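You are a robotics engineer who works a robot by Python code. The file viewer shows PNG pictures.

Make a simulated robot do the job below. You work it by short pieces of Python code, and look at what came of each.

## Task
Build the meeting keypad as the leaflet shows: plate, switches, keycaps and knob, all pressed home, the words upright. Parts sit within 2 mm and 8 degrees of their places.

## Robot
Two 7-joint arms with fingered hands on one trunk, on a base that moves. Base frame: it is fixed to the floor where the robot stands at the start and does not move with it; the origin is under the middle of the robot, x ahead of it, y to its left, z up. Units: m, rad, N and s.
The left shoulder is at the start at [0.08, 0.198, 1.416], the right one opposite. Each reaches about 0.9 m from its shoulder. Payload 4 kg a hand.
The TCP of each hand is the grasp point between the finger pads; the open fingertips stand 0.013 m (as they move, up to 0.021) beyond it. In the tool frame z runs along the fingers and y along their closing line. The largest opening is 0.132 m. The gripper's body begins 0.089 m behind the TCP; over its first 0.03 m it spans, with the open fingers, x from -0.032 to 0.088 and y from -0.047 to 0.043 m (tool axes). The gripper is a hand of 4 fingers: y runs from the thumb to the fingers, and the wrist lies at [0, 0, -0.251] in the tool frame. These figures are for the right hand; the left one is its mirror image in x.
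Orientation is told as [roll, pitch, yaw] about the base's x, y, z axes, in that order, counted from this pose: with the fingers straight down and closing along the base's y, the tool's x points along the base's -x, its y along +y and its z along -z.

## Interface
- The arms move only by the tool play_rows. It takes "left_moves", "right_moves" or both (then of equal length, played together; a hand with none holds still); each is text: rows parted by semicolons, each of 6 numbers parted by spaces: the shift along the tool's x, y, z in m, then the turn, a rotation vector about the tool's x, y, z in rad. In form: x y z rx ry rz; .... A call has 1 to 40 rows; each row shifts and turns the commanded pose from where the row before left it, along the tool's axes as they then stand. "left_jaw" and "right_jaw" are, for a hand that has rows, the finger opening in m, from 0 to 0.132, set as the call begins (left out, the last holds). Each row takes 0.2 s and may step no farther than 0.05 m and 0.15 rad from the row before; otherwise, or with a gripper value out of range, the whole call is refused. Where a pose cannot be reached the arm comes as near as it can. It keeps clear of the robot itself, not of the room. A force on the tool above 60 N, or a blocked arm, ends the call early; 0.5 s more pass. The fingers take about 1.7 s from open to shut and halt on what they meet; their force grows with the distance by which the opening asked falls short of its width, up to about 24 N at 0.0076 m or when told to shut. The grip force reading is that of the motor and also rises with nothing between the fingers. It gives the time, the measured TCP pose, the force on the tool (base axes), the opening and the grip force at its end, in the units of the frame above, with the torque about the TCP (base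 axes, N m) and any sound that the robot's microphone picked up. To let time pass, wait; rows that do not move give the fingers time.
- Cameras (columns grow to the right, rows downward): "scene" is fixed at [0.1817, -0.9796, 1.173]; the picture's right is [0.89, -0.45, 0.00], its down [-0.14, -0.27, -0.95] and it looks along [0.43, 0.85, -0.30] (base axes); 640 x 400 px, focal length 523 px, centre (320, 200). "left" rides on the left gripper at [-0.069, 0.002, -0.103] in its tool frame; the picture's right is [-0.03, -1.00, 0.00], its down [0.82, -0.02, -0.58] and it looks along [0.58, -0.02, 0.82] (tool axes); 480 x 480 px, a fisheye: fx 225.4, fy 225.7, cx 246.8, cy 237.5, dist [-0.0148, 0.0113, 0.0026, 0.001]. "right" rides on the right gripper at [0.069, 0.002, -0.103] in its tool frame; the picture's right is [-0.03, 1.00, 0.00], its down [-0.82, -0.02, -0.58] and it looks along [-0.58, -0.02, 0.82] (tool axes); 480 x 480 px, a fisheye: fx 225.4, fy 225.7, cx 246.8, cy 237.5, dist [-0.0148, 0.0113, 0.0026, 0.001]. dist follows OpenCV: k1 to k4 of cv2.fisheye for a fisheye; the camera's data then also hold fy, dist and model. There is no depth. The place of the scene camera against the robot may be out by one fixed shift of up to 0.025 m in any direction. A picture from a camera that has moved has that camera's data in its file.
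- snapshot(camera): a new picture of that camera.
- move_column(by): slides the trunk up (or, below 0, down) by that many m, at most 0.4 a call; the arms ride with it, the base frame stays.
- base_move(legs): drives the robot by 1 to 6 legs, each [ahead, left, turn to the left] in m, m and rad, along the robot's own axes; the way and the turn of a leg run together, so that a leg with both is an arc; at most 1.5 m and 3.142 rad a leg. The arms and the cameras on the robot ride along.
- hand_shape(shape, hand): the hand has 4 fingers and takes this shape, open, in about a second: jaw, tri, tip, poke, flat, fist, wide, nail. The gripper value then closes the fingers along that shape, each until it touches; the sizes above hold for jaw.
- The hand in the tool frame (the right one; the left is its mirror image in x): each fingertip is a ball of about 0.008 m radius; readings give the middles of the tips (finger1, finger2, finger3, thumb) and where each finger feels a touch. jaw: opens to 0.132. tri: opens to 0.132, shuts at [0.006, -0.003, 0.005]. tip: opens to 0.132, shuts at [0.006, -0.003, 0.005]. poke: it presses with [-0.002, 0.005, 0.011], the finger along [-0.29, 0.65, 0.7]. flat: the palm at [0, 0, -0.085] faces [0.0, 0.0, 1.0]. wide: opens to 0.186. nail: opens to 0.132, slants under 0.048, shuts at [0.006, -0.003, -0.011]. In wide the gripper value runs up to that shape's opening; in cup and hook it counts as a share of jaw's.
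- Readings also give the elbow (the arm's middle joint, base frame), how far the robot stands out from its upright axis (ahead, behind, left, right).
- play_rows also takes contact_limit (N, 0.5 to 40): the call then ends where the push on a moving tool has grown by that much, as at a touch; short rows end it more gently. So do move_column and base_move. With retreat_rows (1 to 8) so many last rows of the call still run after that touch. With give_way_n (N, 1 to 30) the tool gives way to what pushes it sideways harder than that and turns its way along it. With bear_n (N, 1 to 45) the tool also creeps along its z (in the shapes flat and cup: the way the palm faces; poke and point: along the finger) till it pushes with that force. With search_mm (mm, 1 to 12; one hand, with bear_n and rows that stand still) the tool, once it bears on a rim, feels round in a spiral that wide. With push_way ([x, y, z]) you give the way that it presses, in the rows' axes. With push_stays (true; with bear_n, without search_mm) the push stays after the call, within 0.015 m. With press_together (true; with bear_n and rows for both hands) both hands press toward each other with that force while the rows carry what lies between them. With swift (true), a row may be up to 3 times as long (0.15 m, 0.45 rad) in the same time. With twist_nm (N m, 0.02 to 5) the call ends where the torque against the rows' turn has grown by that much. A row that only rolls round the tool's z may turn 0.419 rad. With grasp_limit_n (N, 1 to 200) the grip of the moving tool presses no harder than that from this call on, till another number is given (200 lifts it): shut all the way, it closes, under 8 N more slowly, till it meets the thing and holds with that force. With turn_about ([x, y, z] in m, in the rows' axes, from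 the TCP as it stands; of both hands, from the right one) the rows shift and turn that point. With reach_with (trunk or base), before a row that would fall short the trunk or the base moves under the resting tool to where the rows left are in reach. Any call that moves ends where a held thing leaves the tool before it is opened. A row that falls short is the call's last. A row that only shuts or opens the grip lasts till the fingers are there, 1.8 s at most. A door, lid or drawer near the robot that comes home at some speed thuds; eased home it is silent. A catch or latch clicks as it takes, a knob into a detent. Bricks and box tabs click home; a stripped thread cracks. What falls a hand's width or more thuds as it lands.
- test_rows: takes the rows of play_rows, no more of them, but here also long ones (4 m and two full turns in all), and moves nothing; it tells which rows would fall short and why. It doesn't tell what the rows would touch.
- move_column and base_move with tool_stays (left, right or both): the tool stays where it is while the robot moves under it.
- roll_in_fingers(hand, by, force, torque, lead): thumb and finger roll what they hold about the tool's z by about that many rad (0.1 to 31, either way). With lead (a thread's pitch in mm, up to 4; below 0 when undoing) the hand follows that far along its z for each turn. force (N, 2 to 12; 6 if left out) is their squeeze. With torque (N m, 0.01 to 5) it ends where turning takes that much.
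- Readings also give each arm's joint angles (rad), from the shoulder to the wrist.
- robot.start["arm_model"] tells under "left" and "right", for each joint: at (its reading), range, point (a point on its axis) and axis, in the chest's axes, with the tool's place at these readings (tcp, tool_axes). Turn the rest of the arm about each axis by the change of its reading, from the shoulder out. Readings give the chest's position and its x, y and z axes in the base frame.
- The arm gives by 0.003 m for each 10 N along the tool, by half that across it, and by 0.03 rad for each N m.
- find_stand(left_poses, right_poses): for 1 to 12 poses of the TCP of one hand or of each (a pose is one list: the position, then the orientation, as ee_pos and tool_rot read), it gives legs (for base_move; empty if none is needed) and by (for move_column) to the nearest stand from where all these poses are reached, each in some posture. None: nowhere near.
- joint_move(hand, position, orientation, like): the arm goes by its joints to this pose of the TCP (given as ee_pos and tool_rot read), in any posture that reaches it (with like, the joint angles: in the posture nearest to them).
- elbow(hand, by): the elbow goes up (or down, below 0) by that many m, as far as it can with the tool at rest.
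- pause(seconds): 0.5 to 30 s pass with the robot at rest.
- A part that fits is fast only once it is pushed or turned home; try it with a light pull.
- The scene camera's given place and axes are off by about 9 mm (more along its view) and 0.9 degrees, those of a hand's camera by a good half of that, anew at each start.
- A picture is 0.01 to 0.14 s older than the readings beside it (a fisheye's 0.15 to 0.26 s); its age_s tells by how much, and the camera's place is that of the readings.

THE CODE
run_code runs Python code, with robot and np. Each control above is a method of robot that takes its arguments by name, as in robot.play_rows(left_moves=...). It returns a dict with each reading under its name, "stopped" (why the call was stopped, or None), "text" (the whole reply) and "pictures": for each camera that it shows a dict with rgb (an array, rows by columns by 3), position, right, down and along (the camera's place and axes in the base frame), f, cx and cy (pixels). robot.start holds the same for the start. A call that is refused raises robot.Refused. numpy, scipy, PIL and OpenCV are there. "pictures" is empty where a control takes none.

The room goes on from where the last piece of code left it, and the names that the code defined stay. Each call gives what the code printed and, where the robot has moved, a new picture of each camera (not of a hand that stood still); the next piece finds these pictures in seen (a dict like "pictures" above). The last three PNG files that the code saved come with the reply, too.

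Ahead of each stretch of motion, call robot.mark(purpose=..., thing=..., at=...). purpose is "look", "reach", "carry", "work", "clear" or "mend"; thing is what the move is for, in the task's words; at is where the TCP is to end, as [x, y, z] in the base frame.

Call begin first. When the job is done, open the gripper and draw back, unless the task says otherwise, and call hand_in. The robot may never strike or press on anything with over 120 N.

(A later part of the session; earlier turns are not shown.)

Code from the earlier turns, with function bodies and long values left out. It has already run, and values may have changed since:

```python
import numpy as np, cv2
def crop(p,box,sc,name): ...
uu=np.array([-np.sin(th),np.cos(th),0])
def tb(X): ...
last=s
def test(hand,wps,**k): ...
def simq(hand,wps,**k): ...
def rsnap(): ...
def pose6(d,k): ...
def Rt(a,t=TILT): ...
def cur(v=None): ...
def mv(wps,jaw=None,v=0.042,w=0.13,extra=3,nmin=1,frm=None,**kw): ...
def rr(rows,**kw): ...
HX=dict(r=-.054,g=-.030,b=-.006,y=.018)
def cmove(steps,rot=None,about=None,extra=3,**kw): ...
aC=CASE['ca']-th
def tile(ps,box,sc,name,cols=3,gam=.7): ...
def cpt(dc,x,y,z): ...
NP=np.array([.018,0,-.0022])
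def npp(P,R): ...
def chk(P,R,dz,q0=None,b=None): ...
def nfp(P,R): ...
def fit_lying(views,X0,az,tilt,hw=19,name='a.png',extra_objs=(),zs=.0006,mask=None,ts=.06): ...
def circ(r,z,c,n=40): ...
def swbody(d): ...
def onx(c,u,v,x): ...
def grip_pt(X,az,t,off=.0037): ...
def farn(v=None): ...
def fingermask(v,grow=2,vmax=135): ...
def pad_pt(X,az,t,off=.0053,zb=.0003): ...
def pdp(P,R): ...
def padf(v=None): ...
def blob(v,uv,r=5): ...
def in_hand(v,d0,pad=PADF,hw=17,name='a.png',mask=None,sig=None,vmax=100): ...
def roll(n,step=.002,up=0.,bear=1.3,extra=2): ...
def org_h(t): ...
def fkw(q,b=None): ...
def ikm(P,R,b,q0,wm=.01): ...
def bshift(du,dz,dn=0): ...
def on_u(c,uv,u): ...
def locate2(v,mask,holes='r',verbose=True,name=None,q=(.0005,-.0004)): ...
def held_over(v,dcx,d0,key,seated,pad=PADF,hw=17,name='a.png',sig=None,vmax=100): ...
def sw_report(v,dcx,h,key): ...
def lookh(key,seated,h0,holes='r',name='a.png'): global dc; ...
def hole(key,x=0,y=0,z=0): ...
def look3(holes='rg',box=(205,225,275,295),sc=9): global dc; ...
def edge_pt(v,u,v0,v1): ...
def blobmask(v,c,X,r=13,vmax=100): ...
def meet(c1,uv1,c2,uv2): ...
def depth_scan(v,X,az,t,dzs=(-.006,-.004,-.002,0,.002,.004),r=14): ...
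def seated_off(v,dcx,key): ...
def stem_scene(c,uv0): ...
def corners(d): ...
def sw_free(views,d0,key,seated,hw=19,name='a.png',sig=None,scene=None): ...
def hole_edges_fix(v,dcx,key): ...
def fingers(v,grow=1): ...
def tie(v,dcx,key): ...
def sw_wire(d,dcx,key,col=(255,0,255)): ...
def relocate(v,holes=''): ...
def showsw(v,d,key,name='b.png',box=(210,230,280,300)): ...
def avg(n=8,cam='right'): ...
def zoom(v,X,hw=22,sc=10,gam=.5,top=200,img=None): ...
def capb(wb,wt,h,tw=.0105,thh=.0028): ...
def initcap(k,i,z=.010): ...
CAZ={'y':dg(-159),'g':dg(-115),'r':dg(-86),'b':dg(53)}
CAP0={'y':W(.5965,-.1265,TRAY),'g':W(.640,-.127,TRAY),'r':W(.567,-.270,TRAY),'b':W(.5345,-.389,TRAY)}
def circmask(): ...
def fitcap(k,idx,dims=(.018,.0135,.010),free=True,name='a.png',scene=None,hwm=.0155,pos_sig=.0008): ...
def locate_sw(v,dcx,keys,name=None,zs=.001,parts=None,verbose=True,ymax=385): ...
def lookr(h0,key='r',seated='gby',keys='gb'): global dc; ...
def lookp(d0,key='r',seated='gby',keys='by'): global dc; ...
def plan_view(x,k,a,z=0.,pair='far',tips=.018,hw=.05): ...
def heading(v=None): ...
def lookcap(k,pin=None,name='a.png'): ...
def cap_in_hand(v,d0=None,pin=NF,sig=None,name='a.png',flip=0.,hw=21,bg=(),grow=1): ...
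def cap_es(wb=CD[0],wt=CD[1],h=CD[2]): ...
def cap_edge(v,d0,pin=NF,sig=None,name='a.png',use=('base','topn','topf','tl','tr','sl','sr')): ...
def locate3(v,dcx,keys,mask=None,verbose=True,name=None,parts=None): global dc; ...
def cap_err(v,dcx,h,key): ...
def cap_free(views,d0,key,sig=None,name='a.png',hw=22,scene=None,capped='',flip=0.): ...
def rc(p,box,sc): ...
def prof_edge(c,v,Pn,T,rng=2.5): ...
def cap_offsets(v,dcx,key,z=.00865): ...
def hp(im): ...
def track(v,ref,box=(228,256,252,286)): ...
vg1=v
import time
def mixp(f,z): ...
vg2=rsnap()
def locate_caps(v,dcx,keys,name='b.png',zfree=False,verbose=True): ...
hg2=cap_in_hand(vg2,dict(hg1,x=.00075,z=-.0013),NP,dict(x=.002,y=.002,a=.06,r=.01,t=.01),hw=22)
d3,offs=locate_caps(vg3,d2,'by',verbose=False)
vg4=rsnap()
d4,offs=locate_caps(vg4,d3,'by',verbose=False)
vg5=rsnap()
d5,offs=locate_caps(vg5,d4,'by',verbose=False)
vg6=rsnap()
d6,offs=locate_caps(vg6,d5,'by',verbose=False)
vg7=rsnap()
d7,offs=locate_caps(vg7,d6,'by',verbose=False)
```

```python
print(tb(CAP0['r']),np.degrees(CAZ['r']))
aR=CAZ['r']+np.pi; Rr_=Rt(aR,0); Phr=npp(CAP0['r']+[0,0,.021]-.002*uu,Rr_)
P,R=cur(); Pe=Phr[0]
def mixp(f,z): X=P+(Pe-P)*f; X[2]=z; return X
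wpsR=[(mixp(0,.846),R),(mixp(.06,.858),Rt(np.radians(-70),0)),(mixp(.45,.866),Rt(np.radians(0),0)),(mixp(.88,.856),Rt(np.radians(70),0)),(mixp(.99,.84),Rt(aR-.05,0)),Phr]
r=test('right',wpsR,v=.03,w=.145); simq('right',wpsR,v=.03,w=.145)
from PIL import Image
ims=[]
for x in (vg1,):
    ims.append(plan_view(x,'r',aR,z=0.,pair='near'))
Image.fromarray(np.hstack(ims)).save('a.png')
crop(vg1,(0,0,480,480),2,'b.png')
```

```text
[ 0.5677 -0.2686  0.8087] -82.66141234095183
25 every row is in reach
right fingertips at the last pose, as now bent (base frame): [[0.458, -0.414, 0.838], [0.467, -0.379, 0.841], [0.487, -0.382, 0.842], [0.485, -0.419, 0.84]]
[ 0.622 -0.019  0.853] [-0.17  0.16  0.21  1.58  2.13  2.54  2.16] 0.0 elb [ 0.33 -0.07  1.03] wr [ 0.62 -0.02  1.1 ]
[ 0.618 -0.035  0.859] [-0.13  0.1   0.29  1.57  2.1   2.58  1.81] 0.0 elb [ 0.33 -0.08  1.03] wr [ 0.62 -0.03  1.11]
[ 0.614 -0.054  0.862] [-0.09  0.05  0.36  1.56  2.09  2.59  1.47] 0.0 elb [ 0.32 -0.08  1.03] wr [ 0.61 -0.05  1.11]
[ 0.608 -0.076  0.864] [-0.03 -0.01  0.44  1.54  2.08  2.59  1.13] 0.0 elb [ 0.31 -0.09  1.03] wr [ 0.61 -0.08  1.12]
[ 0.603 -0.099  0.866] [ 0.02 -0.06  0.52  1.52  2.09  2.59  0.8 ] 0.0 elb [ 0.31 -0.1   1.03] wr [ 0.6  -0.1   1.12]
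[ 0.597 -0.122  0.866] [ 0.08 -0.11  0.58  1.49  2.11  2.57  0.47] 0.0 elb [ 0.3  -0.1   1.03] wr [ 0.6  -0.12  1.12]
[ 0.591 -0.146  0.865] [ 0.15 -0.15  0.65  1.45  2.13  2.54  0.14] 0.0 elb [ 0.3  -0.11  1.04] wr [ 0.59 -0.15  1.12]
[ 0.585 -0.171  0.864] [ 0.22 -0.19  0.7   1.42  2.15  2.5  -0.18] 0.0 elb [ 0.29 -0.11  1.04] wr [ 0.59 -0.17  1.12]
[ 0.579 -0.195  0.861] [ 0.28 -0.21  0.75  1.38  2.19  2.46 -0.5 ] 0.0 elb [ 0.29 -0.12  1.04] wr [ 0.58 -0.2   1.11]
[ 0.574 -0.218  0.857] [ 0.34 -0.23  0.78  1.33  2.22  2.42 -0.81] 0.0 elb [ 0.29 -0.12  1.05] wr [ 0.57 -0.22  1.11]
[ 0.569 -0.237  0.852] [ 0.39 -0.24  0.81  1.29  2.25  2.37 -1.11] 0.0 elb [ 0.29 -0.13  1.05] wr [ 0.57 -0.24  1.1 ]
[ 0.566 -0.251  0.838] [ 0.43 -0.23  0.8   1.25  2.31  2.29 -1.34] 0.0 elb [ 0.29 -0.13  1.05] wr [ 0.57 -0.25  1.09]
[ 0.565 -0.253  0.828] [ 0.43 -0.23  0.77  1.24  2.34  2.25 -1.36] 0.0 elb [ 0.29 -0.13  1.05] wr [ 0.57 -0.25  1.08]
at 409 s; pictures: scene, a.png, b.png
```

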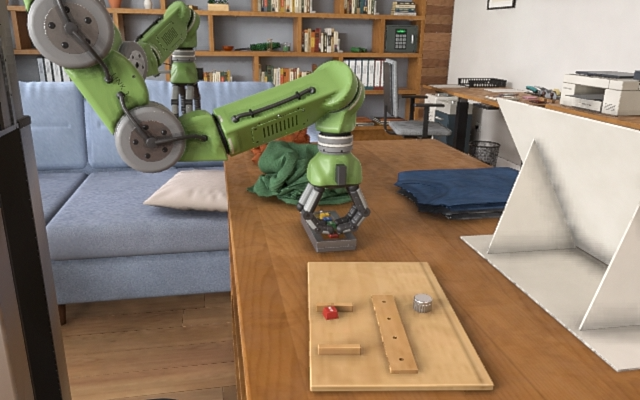

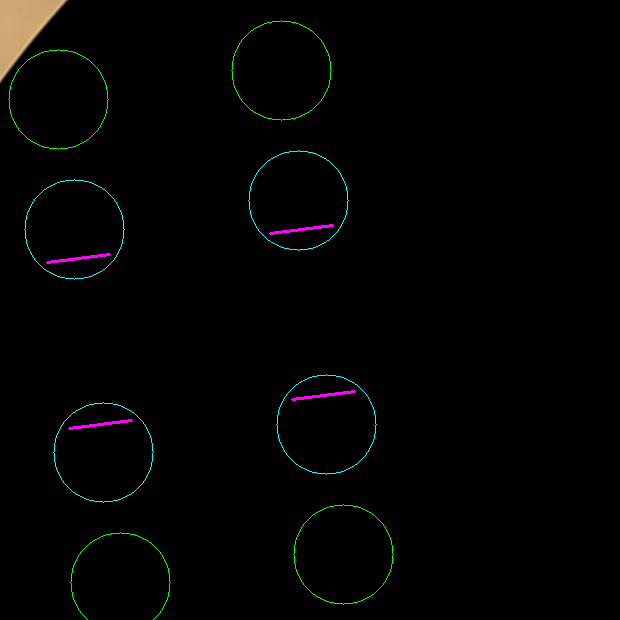

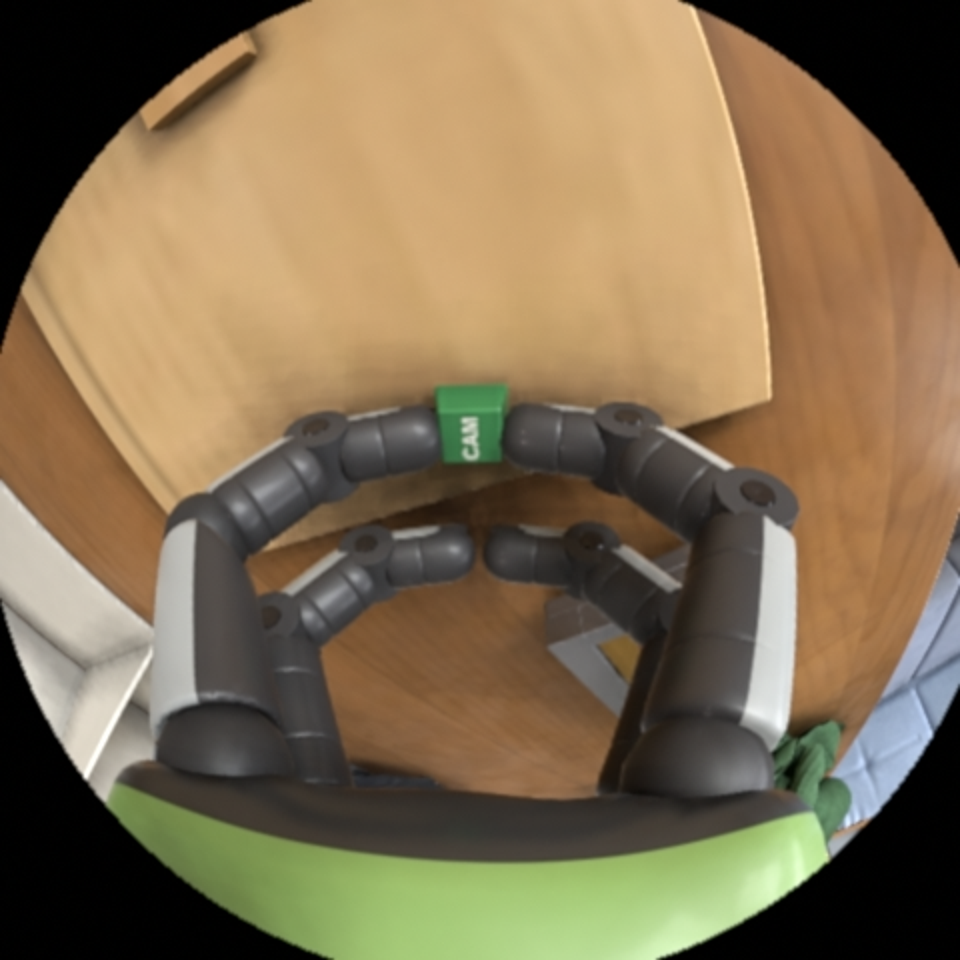

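```python
robot.mark(purpose='clear',thing='green keycap',at=[float(x) for x in cur()[0]+[0,0,.018]])
r=rr([[0,0,0],[0,0,0],[0,0,-.002],[0,0,-.007],[0,0,-.009]],right_jaw=.019,grasp_limit_n=20)
vg8=rsnap()
P,R=cur()
robot.mark(purpose='reach',thing='red keycap',at=[float(x) for x in Phr[0]])
wpsR=[(mixp(.05,.857),Rt(np.radians(-72),0)),(mixp(.45,.866),Rt(np.radians(0),0)),(mixp(.88,.856),Rt(np.radians(70),0)),(mixp(.99,.84),Rt(aR-.05,0)),Phr]
r=mv(wpsR,v=.03,w=.145,extra=3)
vr1,e,da=lookcap('r',NP)
crop(vg8,(170,20,310,280),4,'b.png')
Image.fromarray(plan_view(vr1,'r',CAZ['r']+np.pi,z=0.,pair='near')).save('c.png')
```

```text
t 411.5 pinch [0.6218 0.0028 0.8409] rot [0.0, -0.001, -1.815] F [0.3, -0.4, 0.3] mean None w 0.0185 g 0.1 q7 2.302
t 416.9 pinch [ 0.5685 -0.272   0.8206] rot [-0.005, -0.002, 1.42] F [-0.1, 1.0, -1.0] mean [0.18, -0.14, -0.22] w 0.0185 g 0.1 q7 -1.363
it 5 rms 4.4 x=471.06(0.03) y=-414.00(0.04) a=-1460.45(4.90)
r [ 0.5669 -0.2681  0.8087] -83.7
cap from nails, tool axes mm [-4.069   1.1098 19.1134] turn -1.0 tips [ 17.5  18.1 -16.8 -16.7]
at 417 s; pictures: scene, right, a.png, b.png, c.png
```

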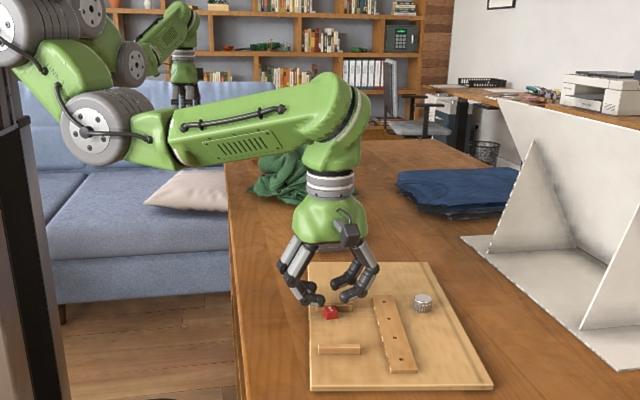

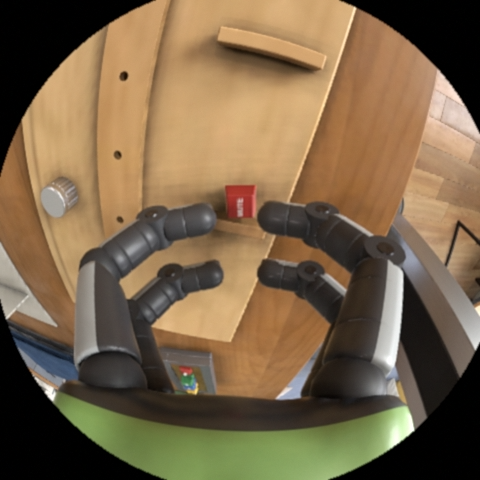

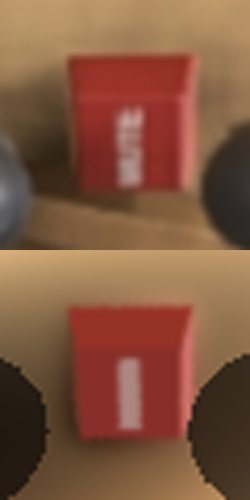

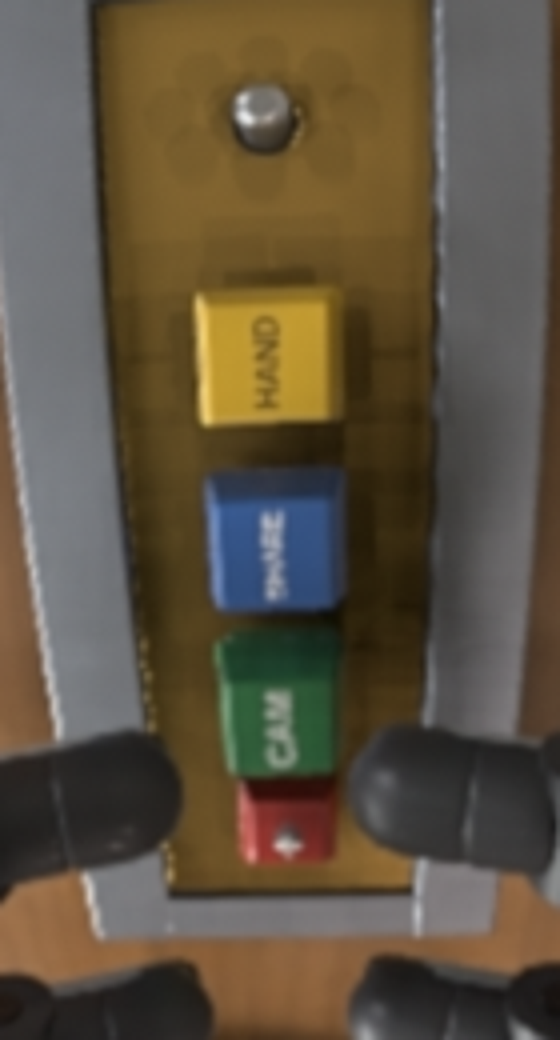

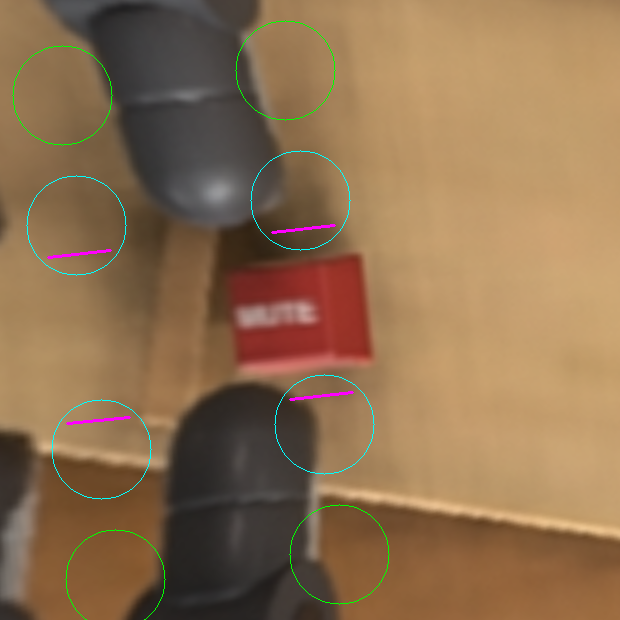

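```python
ims=[plan_view(vr1,'r',CAZ['r']+np.pi,z=z,pair='near') for z in (.0,.009)]
Image.fromarray(np.hstack(ims)).save('a.png')
zoom(vr1,CAP0['r'],hw=50,sc=9) if False else None
crop(vr1,(190,170,300,260),9,'b.png')
crop(vr1,(205,15,340,85),7,'c.png')
```

```text
at 417 s; pictures: a.png, b.png, c.png
```

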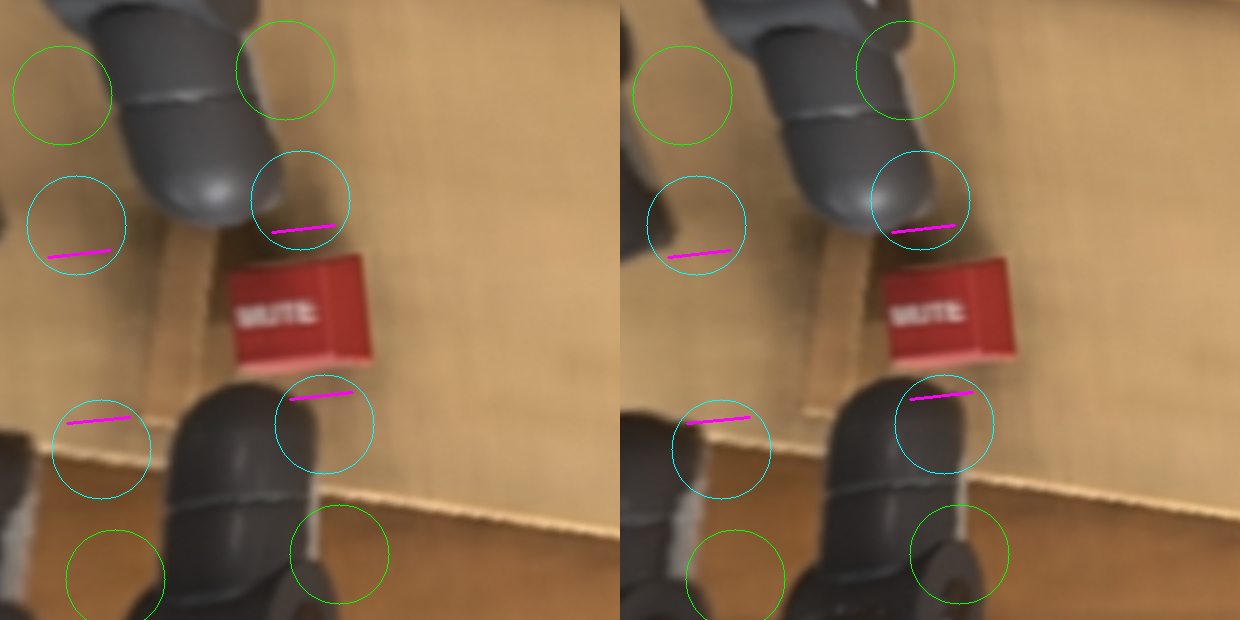

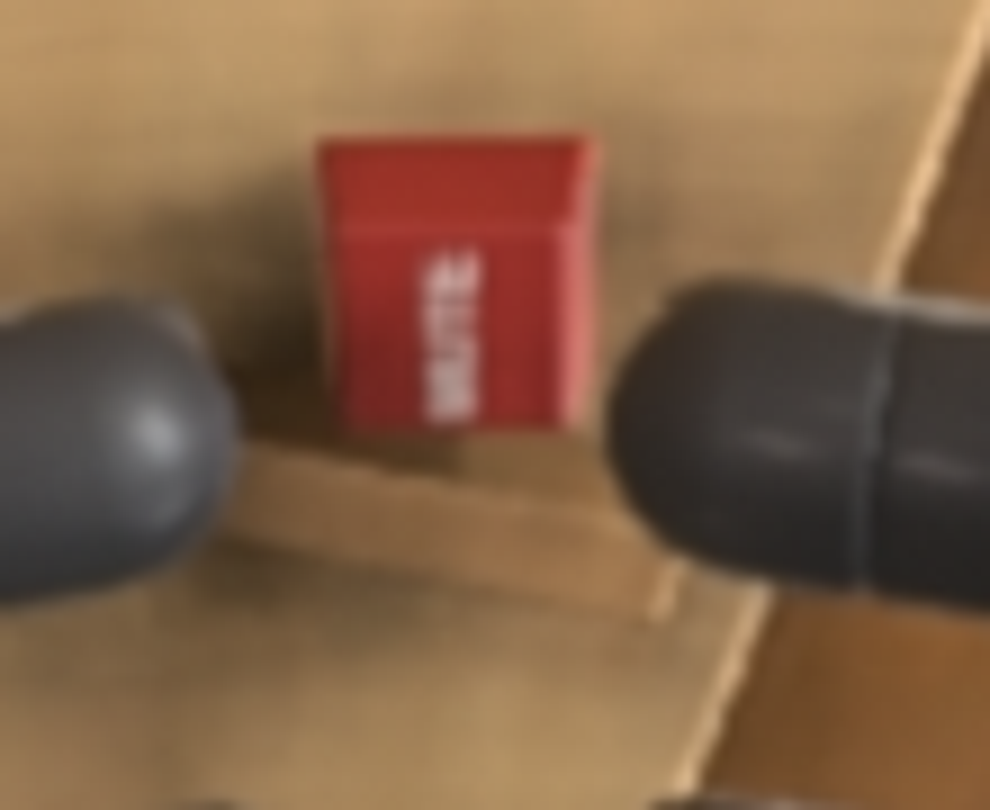

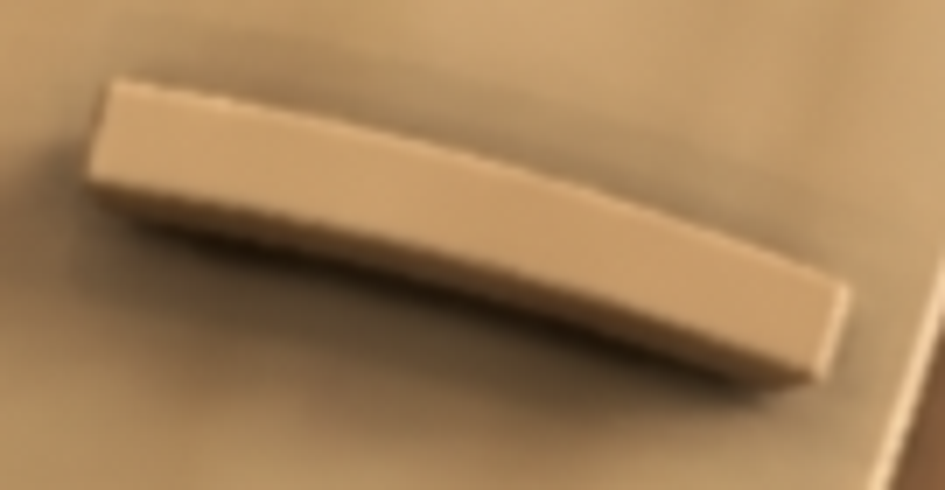

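```python
P,R=cur(vr1); Rk=Rt(heading(vr1)+da,0)
X=P+R@(NP+e)-Rk@np.array([-.0029,-.0001,.0040])
Pt=npp(X,Rk); Pm=(Pt[0]+[0,0,.009],Rk)
robot.mark(purpose='reach',thing='red keycap',at=[float(x) for x in Pt[0]])
r=mv([Pm,Pt],v=.005,w=.05,extra=3,frm=(P,R),contact_limit=3)
vr2,e,da=lookcap('r',NP)
crop(vr2,(180,160,300,300),7,'b.png')
```

```text
t 418.7 pinch [ 0.5678 -0.2704  0.8062] rot [0.005, -0.002, 1.405] F [0.1, -0.4, 0.1] mean [0.1, 0.04, -0.06] w 0.0185 g 0.1 q7 -1.316
it 4 rms 5.1 x=472.22(0.03) y=-414.45(0.04) a=-1460.48(4.64)
r [ 0.5682 -0.2682  0.8087] -83.7
cap from nails, tool axes mm [-2.0852 -0.6278  4.7279] turn -0.2 tips [ 17.5  18.1 -16.8 -16.7]
at 419 s; pictures: scene, right, a.png, b.png
```

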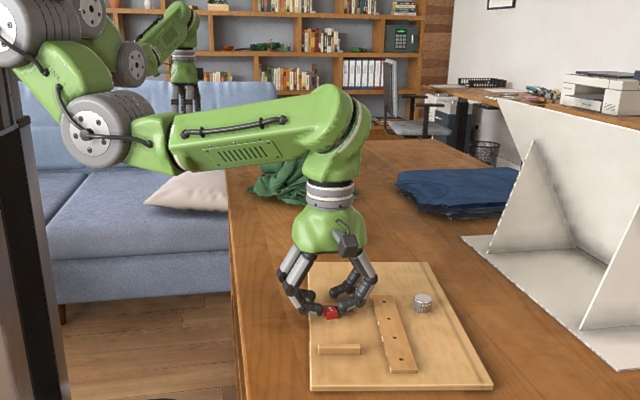

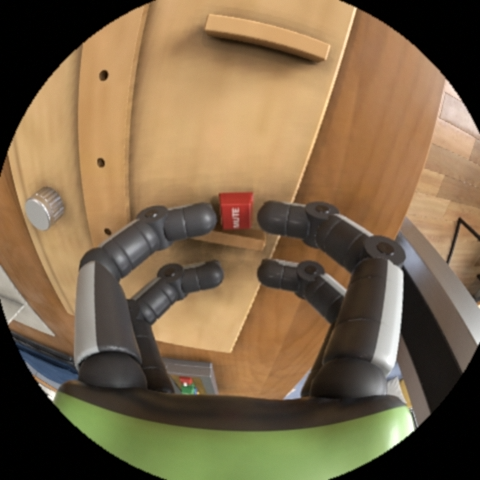

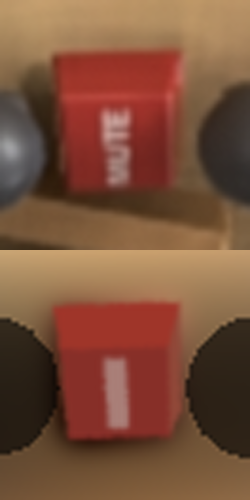

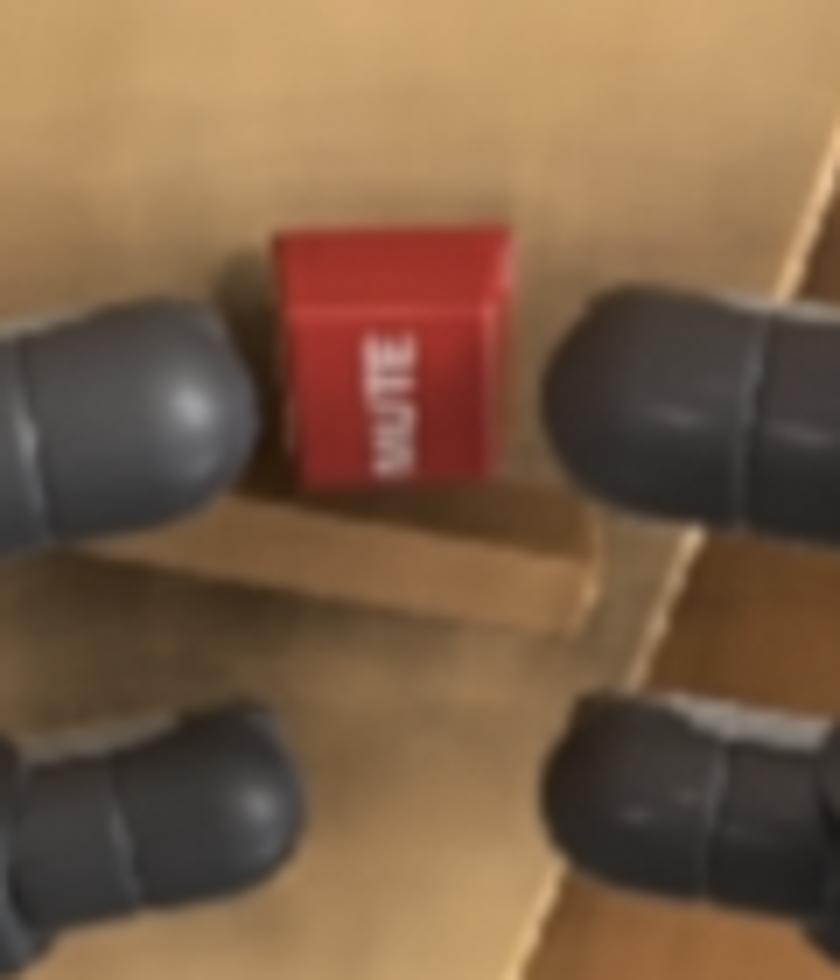

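```python
robot.mark(purpose='reach',thing='red keycap',at=[float(x) for x in cur()[0]+[0,0,-.005]])
r=rr([[.0005,-.0001,.0015],[0,0,.0015]]+[[0,0,.001]]*5+[[0,0,0]]*2,contact_limit=2.2)
time.sleep(.3)
vr3,e,da=lookcap('r',NP)
print(last['right_fingertips'],last.get('right_touch'))
crop(vr3,(180,160,300,300),7,'b.png')
```

```text
t 420.4 pinch [ 0.5673 -0.272   0.8041] rot [0.003, -0.003, 1.404] F [-0.4, -2.0, 1.3] mean None w 0.0192 g 0.0 q7 -1.311
  | right_touch: [-, -, -, [0.0121, -0.032, -0.0087]]
  | stopped in row 6 (right hand): the force on the tool changed by as much as was asked; the commanded pose now lies on the row's line, as far along as the tool got
it 1 rms 6.1 x=471.90(0.03) y=-414.52(0.04) a=-1467.46(4.74)
r [ 0.5679 -0.2684  0.8087] -84.1
cap from nails, tool axes mm [-3.575  -0.9238  2.649 ] turn -0.5 tips [ 17.5  18.1 -16.8 -17.1]
[[0.018, 0.0175, -0.0097], [-0.0179, 0.0181, -0.0107], [-0.0181, -0.0168, -0.0102], [0.0183, -0.0171, -0.0115]] [None, None, None, [0.0121, -0.032, -0.0087]]
at 420 s; pictures: scene, a.png, b.png
```

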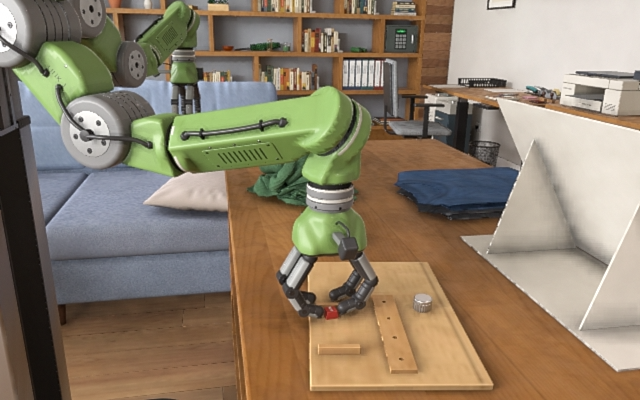

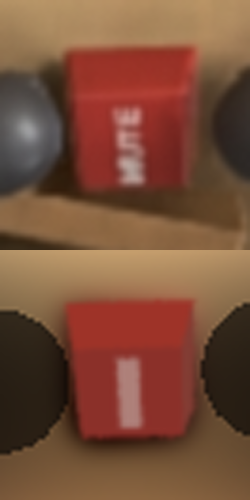

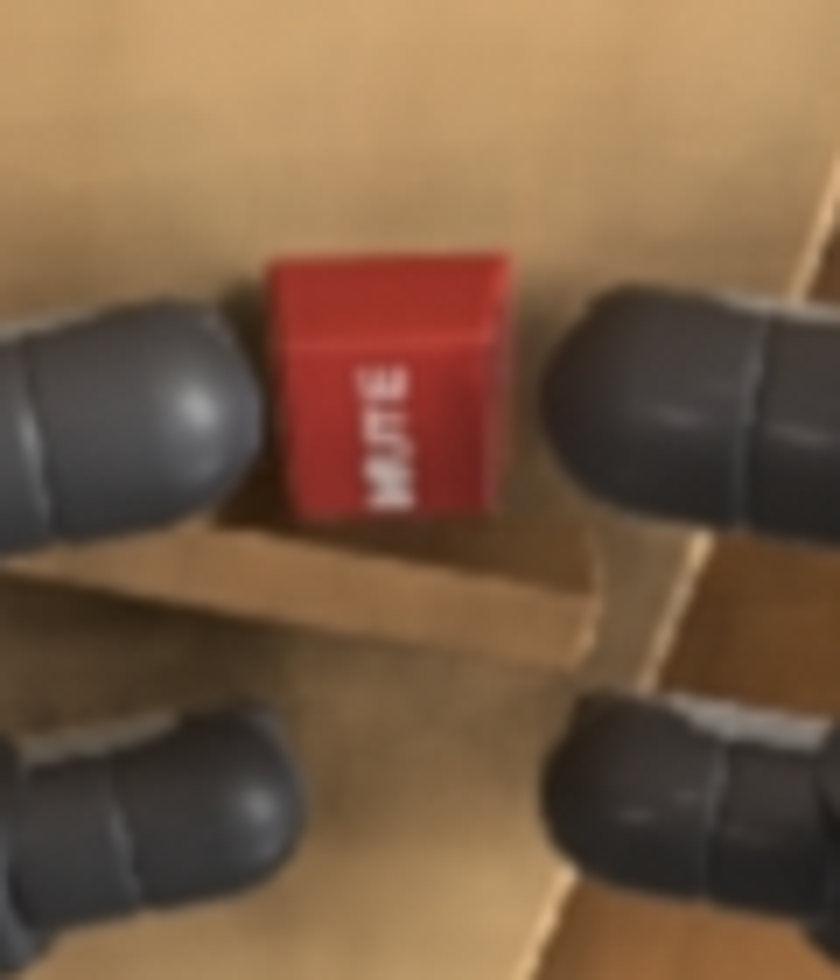

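```python
robot.mark(purpose='reach',thing='red keycap',at=[float(x) for x in cur()[0]+[0,0,-.003]])
r=rr([[0,-.0003,0,0,0,.08],[-.0005,-.0002,0,0,0,.08],[-.0005,0,.0005,0,0,.032]]+[[0,0,.001]]*6+[[0,0,0]]*2,contact_limit=2.2,turn_about=[float(x) for x in NP])
time.sleep(.3)
vr4,e,da=lookcap('r',NP)
print(last['right_fingertips'],last.get('right_touch'))
crop(vr4,(180,160,300,300),7,'b.png')
```

```text
t 422.4 pinch [ 0.5674 -0.2697  0.8006] rot [0.003, 0.004, 1.214] F [0.3, 0.2, -1.2] mean None w 0.0188 g 0.1 q7 -1.101
  | stopped in row 7 (right hand): the force on the tool changed by as much as was asked; the commanded pose now lies on the row's line, as far along as the tool got
it 4 rms 6.3 x=472.23(0.02) y=-413.98(0.03) a=-1456.44(4.35)
r [ 0.568  -0.2678  0.8087] -83.4
cap from nails, tool axes mm [-1.9547 -0.4459 -0.9028] turn 11.0 tips [ 17.5  17.5 -16.8 -17.1]
[[0.018, 0.0175, -0.0097], [-0.018, 0.0175, -0.0108], [-0.0181, -0.0168, -0.0102], [0.0183, -0.0171, -0.0115]] None
at 422 s; pictures: scene, right, a.png, b.png
```

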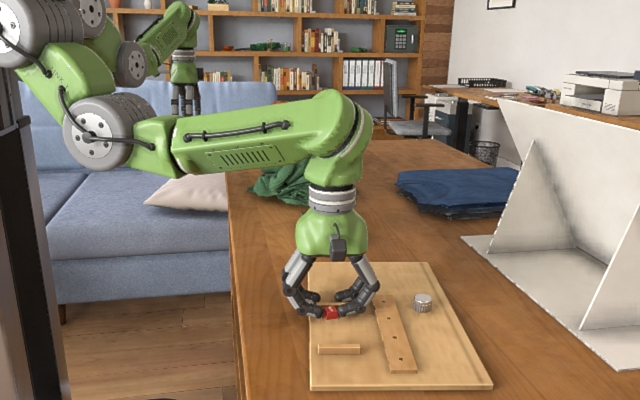

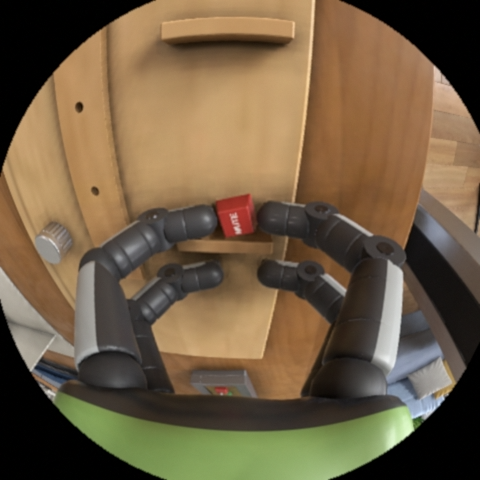

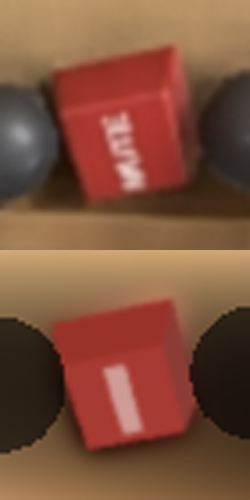

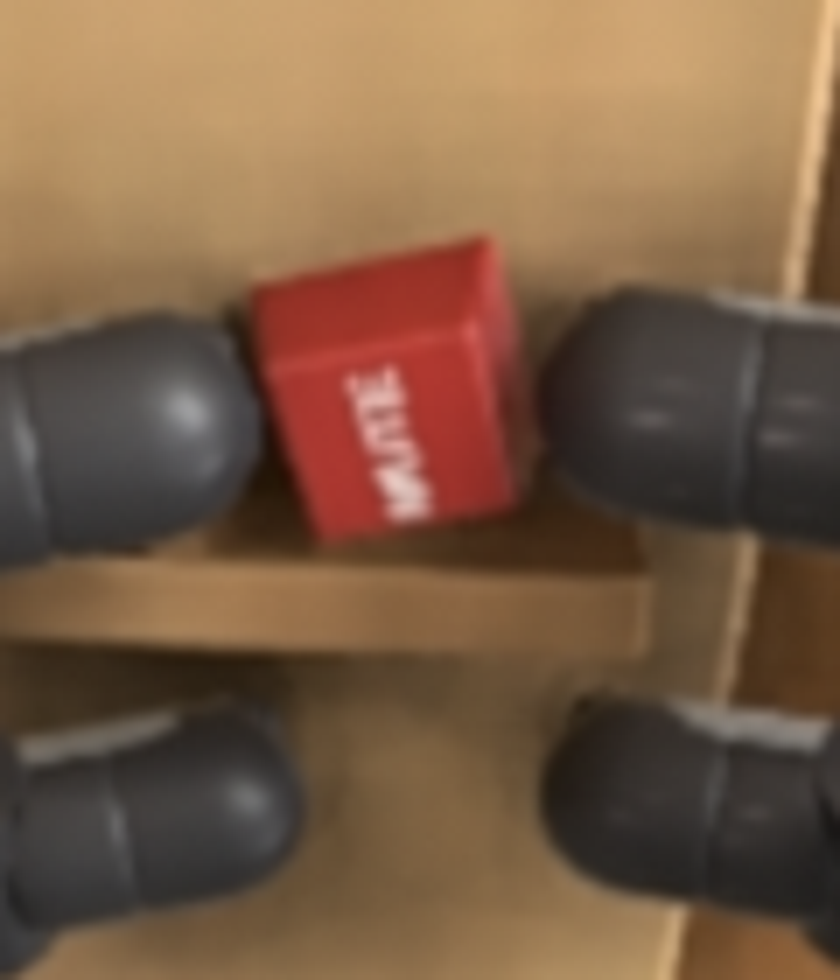

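```python
r=rr([[0,0,0]]*6,right_jaw=.008,grasp_limit_n=5)
vr5=rsnap(); print(last['right_fingertips'])
hr1=cap_in_hand(vr5,dict(x=-.002,y=-.0004,z=-.001,a=.05,r=0,t=0),NP,dict(x=.002,y=.002,a=.15,r=.01,t=.01),hw=24)
crop(vr5,(180,160,300,300),7,'b.png')
```

```text
t 424.6 pinch [ 0.5675 -0.2699  0.801 ] rot [0.003, 0.008, 1.211] F [-0.1, -0.2, 3.2] mean [0.05, 0.0, 0.77] w 0.0093 g 4.8 q7 -1.1
  | right_touch: [[0.0153, 0.0082, -0.0056], -, -, [0.0216, -0.009, -0.0061]]
[[0.0178, 0.0139, -0.0112], [-0.0179, 0.0095, -0.0132], [-0.0192, -0.009, -0.0129], [0.0181, -0.0146, -0.0105]]
it 4 rms 6.4 x=-1.65(0.05) y=-0.49(0.06) a=55.95(5.06) r=5.42(5.67) t=24.91(5.45)
  deg a,r,t [3.2 0.3 1.4]
at 425 s; pictures: scene, right, a.png, b.png
```

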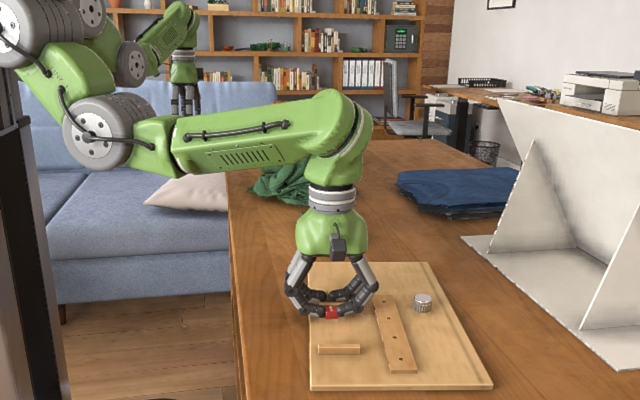

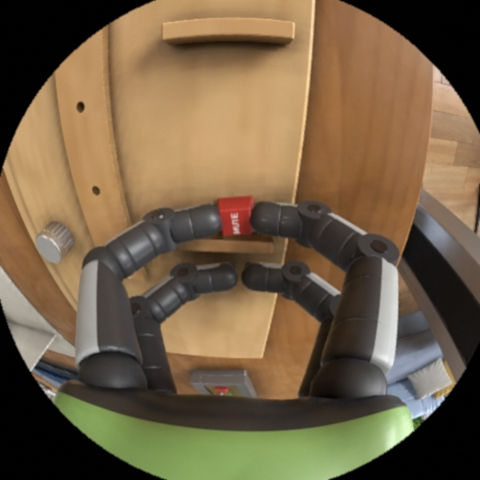

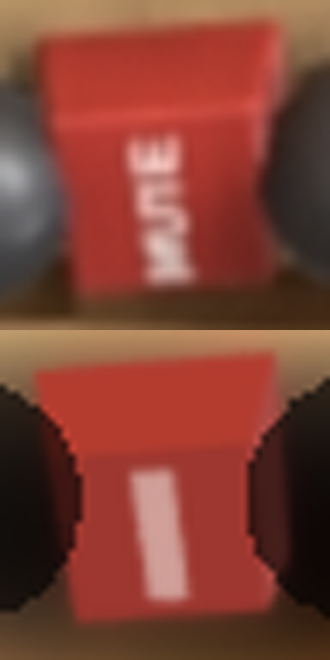

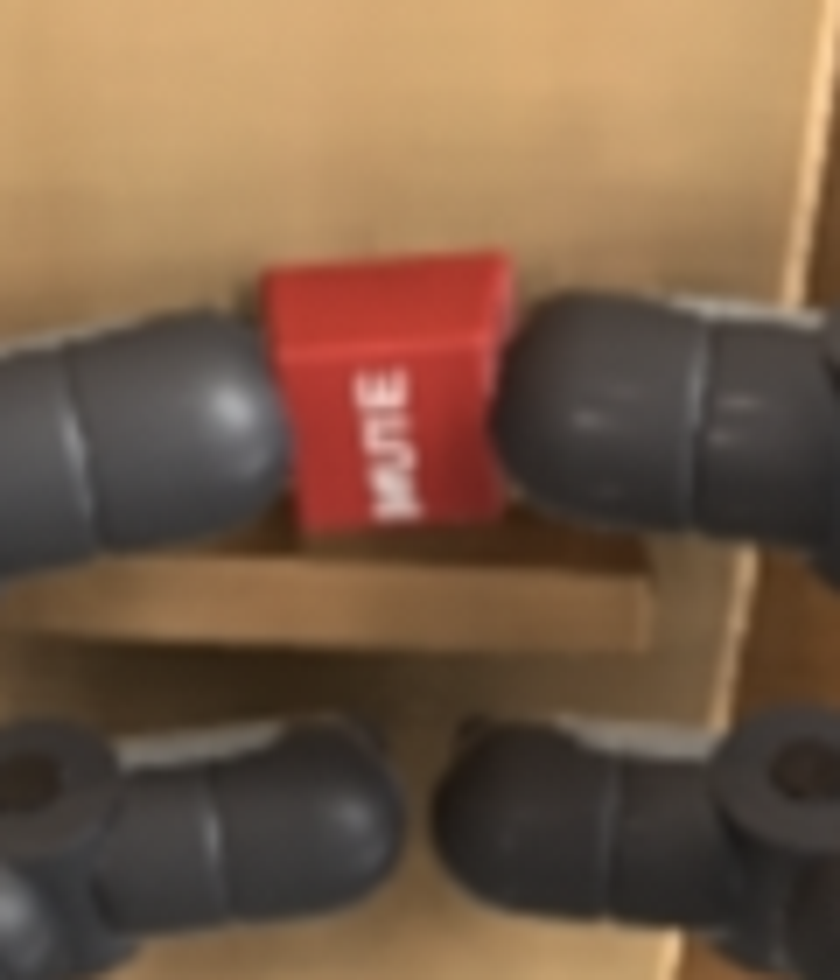

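```python
Rg=Rt(aC-np.pi-hr1['a'],0); Xc=cpt(d3,HX['r']+.0003,0,.0185); Ph=(Xc-Rg@hr1['X'],Rg)
P,R=cur(); Pe=Ph[0]; h0=heading()
def mixp(f,z): X=P+(Pe-P)*f; X[2]=z; return X
wpsG=[(P+[0,0,.004],R),(P+[0,0,.016],R),(mixp(.07,.842),Rt(h0-.25,0)),(mixp(.4,.86),Rt(np.radians(15),0)),(mixp(.85,.86),Rt(np.radians(-58),0)),(mixp(1,.850),Rt(aC-np.pi-hr1['a']+.06,0)),Ph]
t=test('right',wpsG,v=.022,w=.14)
if 'every row is in reach' in t['text']:
    robot.mark(purpose='carry',thing='red keycap',at=[float(x) for x in Ph[0]])
    r=mv(wpsG,v=.022,w=.14,extra=3)
    vr6=rsnap(); print(track(vr6,vr5,(231,212,242,234)))
    d2,offs=locate_caps(vr6,d3,'gby',verbose=False); print(d2,offs*1e3)
    hr2=cap_in_hand(vr6,hr1,NP,dict(x=.002,y=.002,a=.06,r=.01,t=.01),hw=22)
    cap_err(vr6,d2,hr2,'r'); crop(vr6,(190,130,290,270),8,'c.png')
```

```text
25 every row is in reach
right fingertips at the last pose, as now bent (base frame): [[0.608, -0.194, 0.851], [0.592, -0.227, 0.853], [0.575, -0.222, 0.853], [0.581, -0.186, 0.851]]
t 430.9 pinch [ 0.6241 -0.0188  0.836 ] rot [-0.003, 0.003, -1.87] F [-0.4, 0.5, -0.5] mean [0.01, 0.0, -0.23] w 0.0093 g 3.2 q7 2.33
  | right_touch: [[0.0158, 0.0073, -0.0068], -, -, [0.0186, -0.0082, -0.0064]]
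(array([ 0.625, -1.125]), 0.82)
{'cx': np.float64(0.6061156265764908), 'cy': np.float64(-0.13959817273586034), 'cz': np.float64(0.8237589574979052), 'ca': np.float64(1.3200169273354665), 'cr': np.float64(2.440680626617942e-06), 'cp': np.float64(0.005285757884088505), 'qx': np.float64(0.00024131777783849235), 'qy': np.float64(-0.00013593084802236021)} [[-1.6816 -0.1907]
 [-1.8299 -0.0043]
 [-1.6789  0.1133]]
it 5 rms 4.8 x=-1.18(0.07) y=-0.10(0.07) a=42.19(6.64) r=9.77(6.82) t=34.74(6.95)
  deg a,r,t [2.4 0.6 2. ]
cap base from stem axis mm [ 0.7039 -1.2797 20.1233] yaw 179.6 tilt [-2.4  0.5]
at 431 s; pictures: scene, right, b.png, a.png, c.png
```

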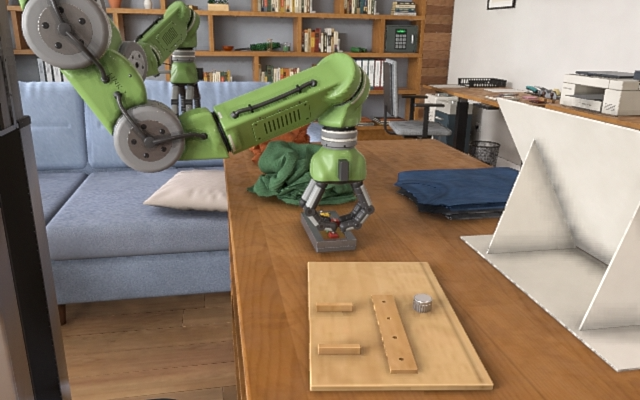

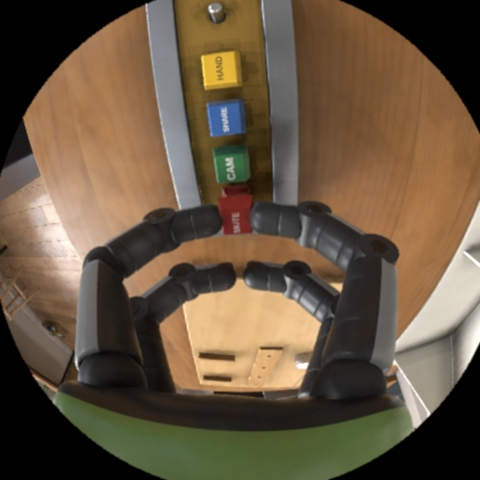

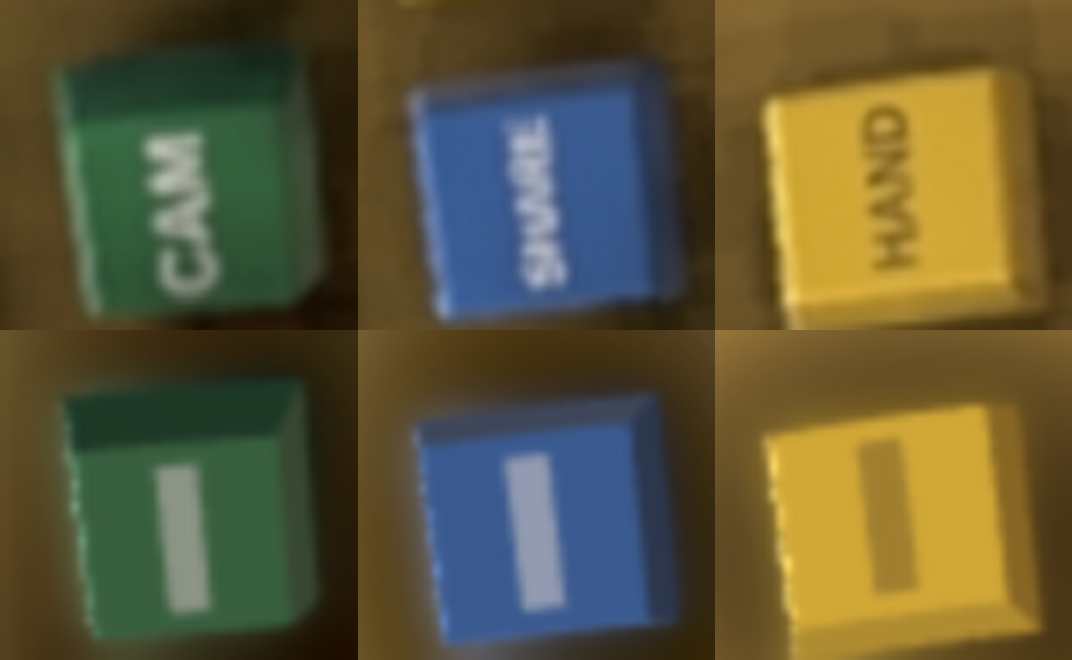

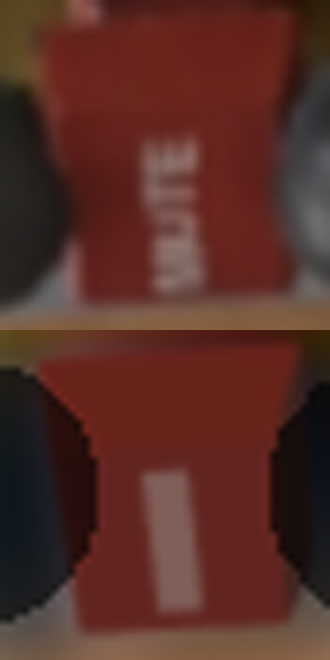

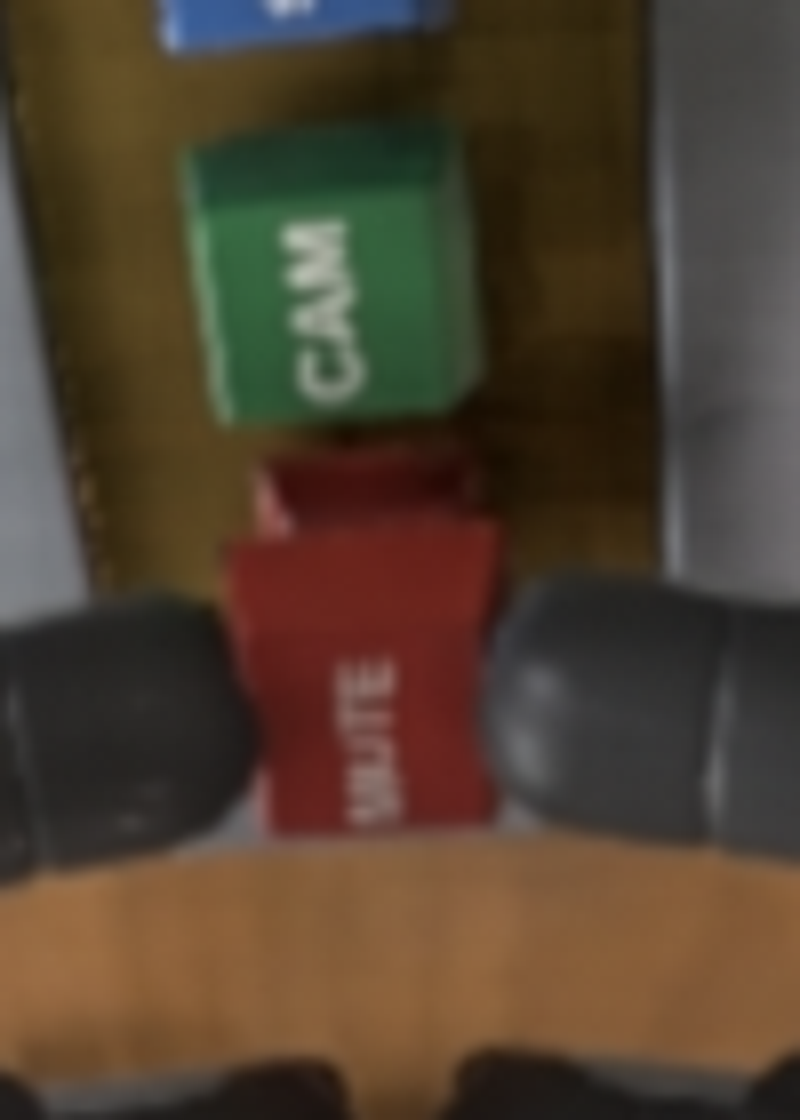

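```python
def relcaps(v,dcx,keys='gby'):
    d,offs=locate_caps(v,dcx,keys,verbose=False); p,Rq=pose6(d,'c'); m=offs.mean(0)
    # move the case so that the seated caps lie at their usual offset
    sh=Rq@np.array([m[0]-.00024,0,0]); d['cx']+=sh[0]; d['cy']+=sh[1]; d['qx']=.00024; d['qy']=(offs[0,1]+m[1])/2; print('caps',(offs*1e3).round(2).tolist()); return d
d2=relcaps(vr6,d2); X,_=cap_err(vr6,d2,hr2,'r')
robot.mark(purpose='carry',thing='red keycap',at=[float(x) for x in cur()[0]+[0,0,-.0075]])
cx,cy=-X[0],-X[1]*.75
r=cmove([[cx*.5,cy*.5,-.003],[cx*.4,cy*.4,-.003],[cx*.1,cy*.1,-.0015]],extra=3)
vr7=rsnap(); print(track(vr7,vr6,(231,212,242,234)))
d3r=relcaps(vr7,d2); cap_err(vr7,d3r,hr2,'r'); crop(vr7,(190,130,290,270),8,'a.png')
```

```text
caps [[-1.75, -0.21], [-1.87, 0.0], [-1.58, 0.08]]
cap base from stem axis mm [ 2.6748 -1.2868 20.1336] yaw 179.6 tilt [-2.4  0.5]
t 432.2 pinch [ 0.6231 -0.0226  0.8267] rot [-0.003, 0.003, -1.87] F [0.6, -0.1, -0.9] mean [0.11, 0.06, -0.27] w 0.0093 g 3.7 q7 2.354
  | right_touch: [[0.0156, 0.0076, -0.0076], -, -, [0.0189, -0.0074, -0.0067]]
(array([0., 0.]), 0.99)
caps [[1.76, -0.03], [1.57, 0.08], [2.08, 0.16]]
cap base from stem axis mm [-2.5593  0.0903 11.4934] yaw 179.6 tilt [-2.   0.5]
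at 432 s; pictures: scene, right, b.png, a.png
```

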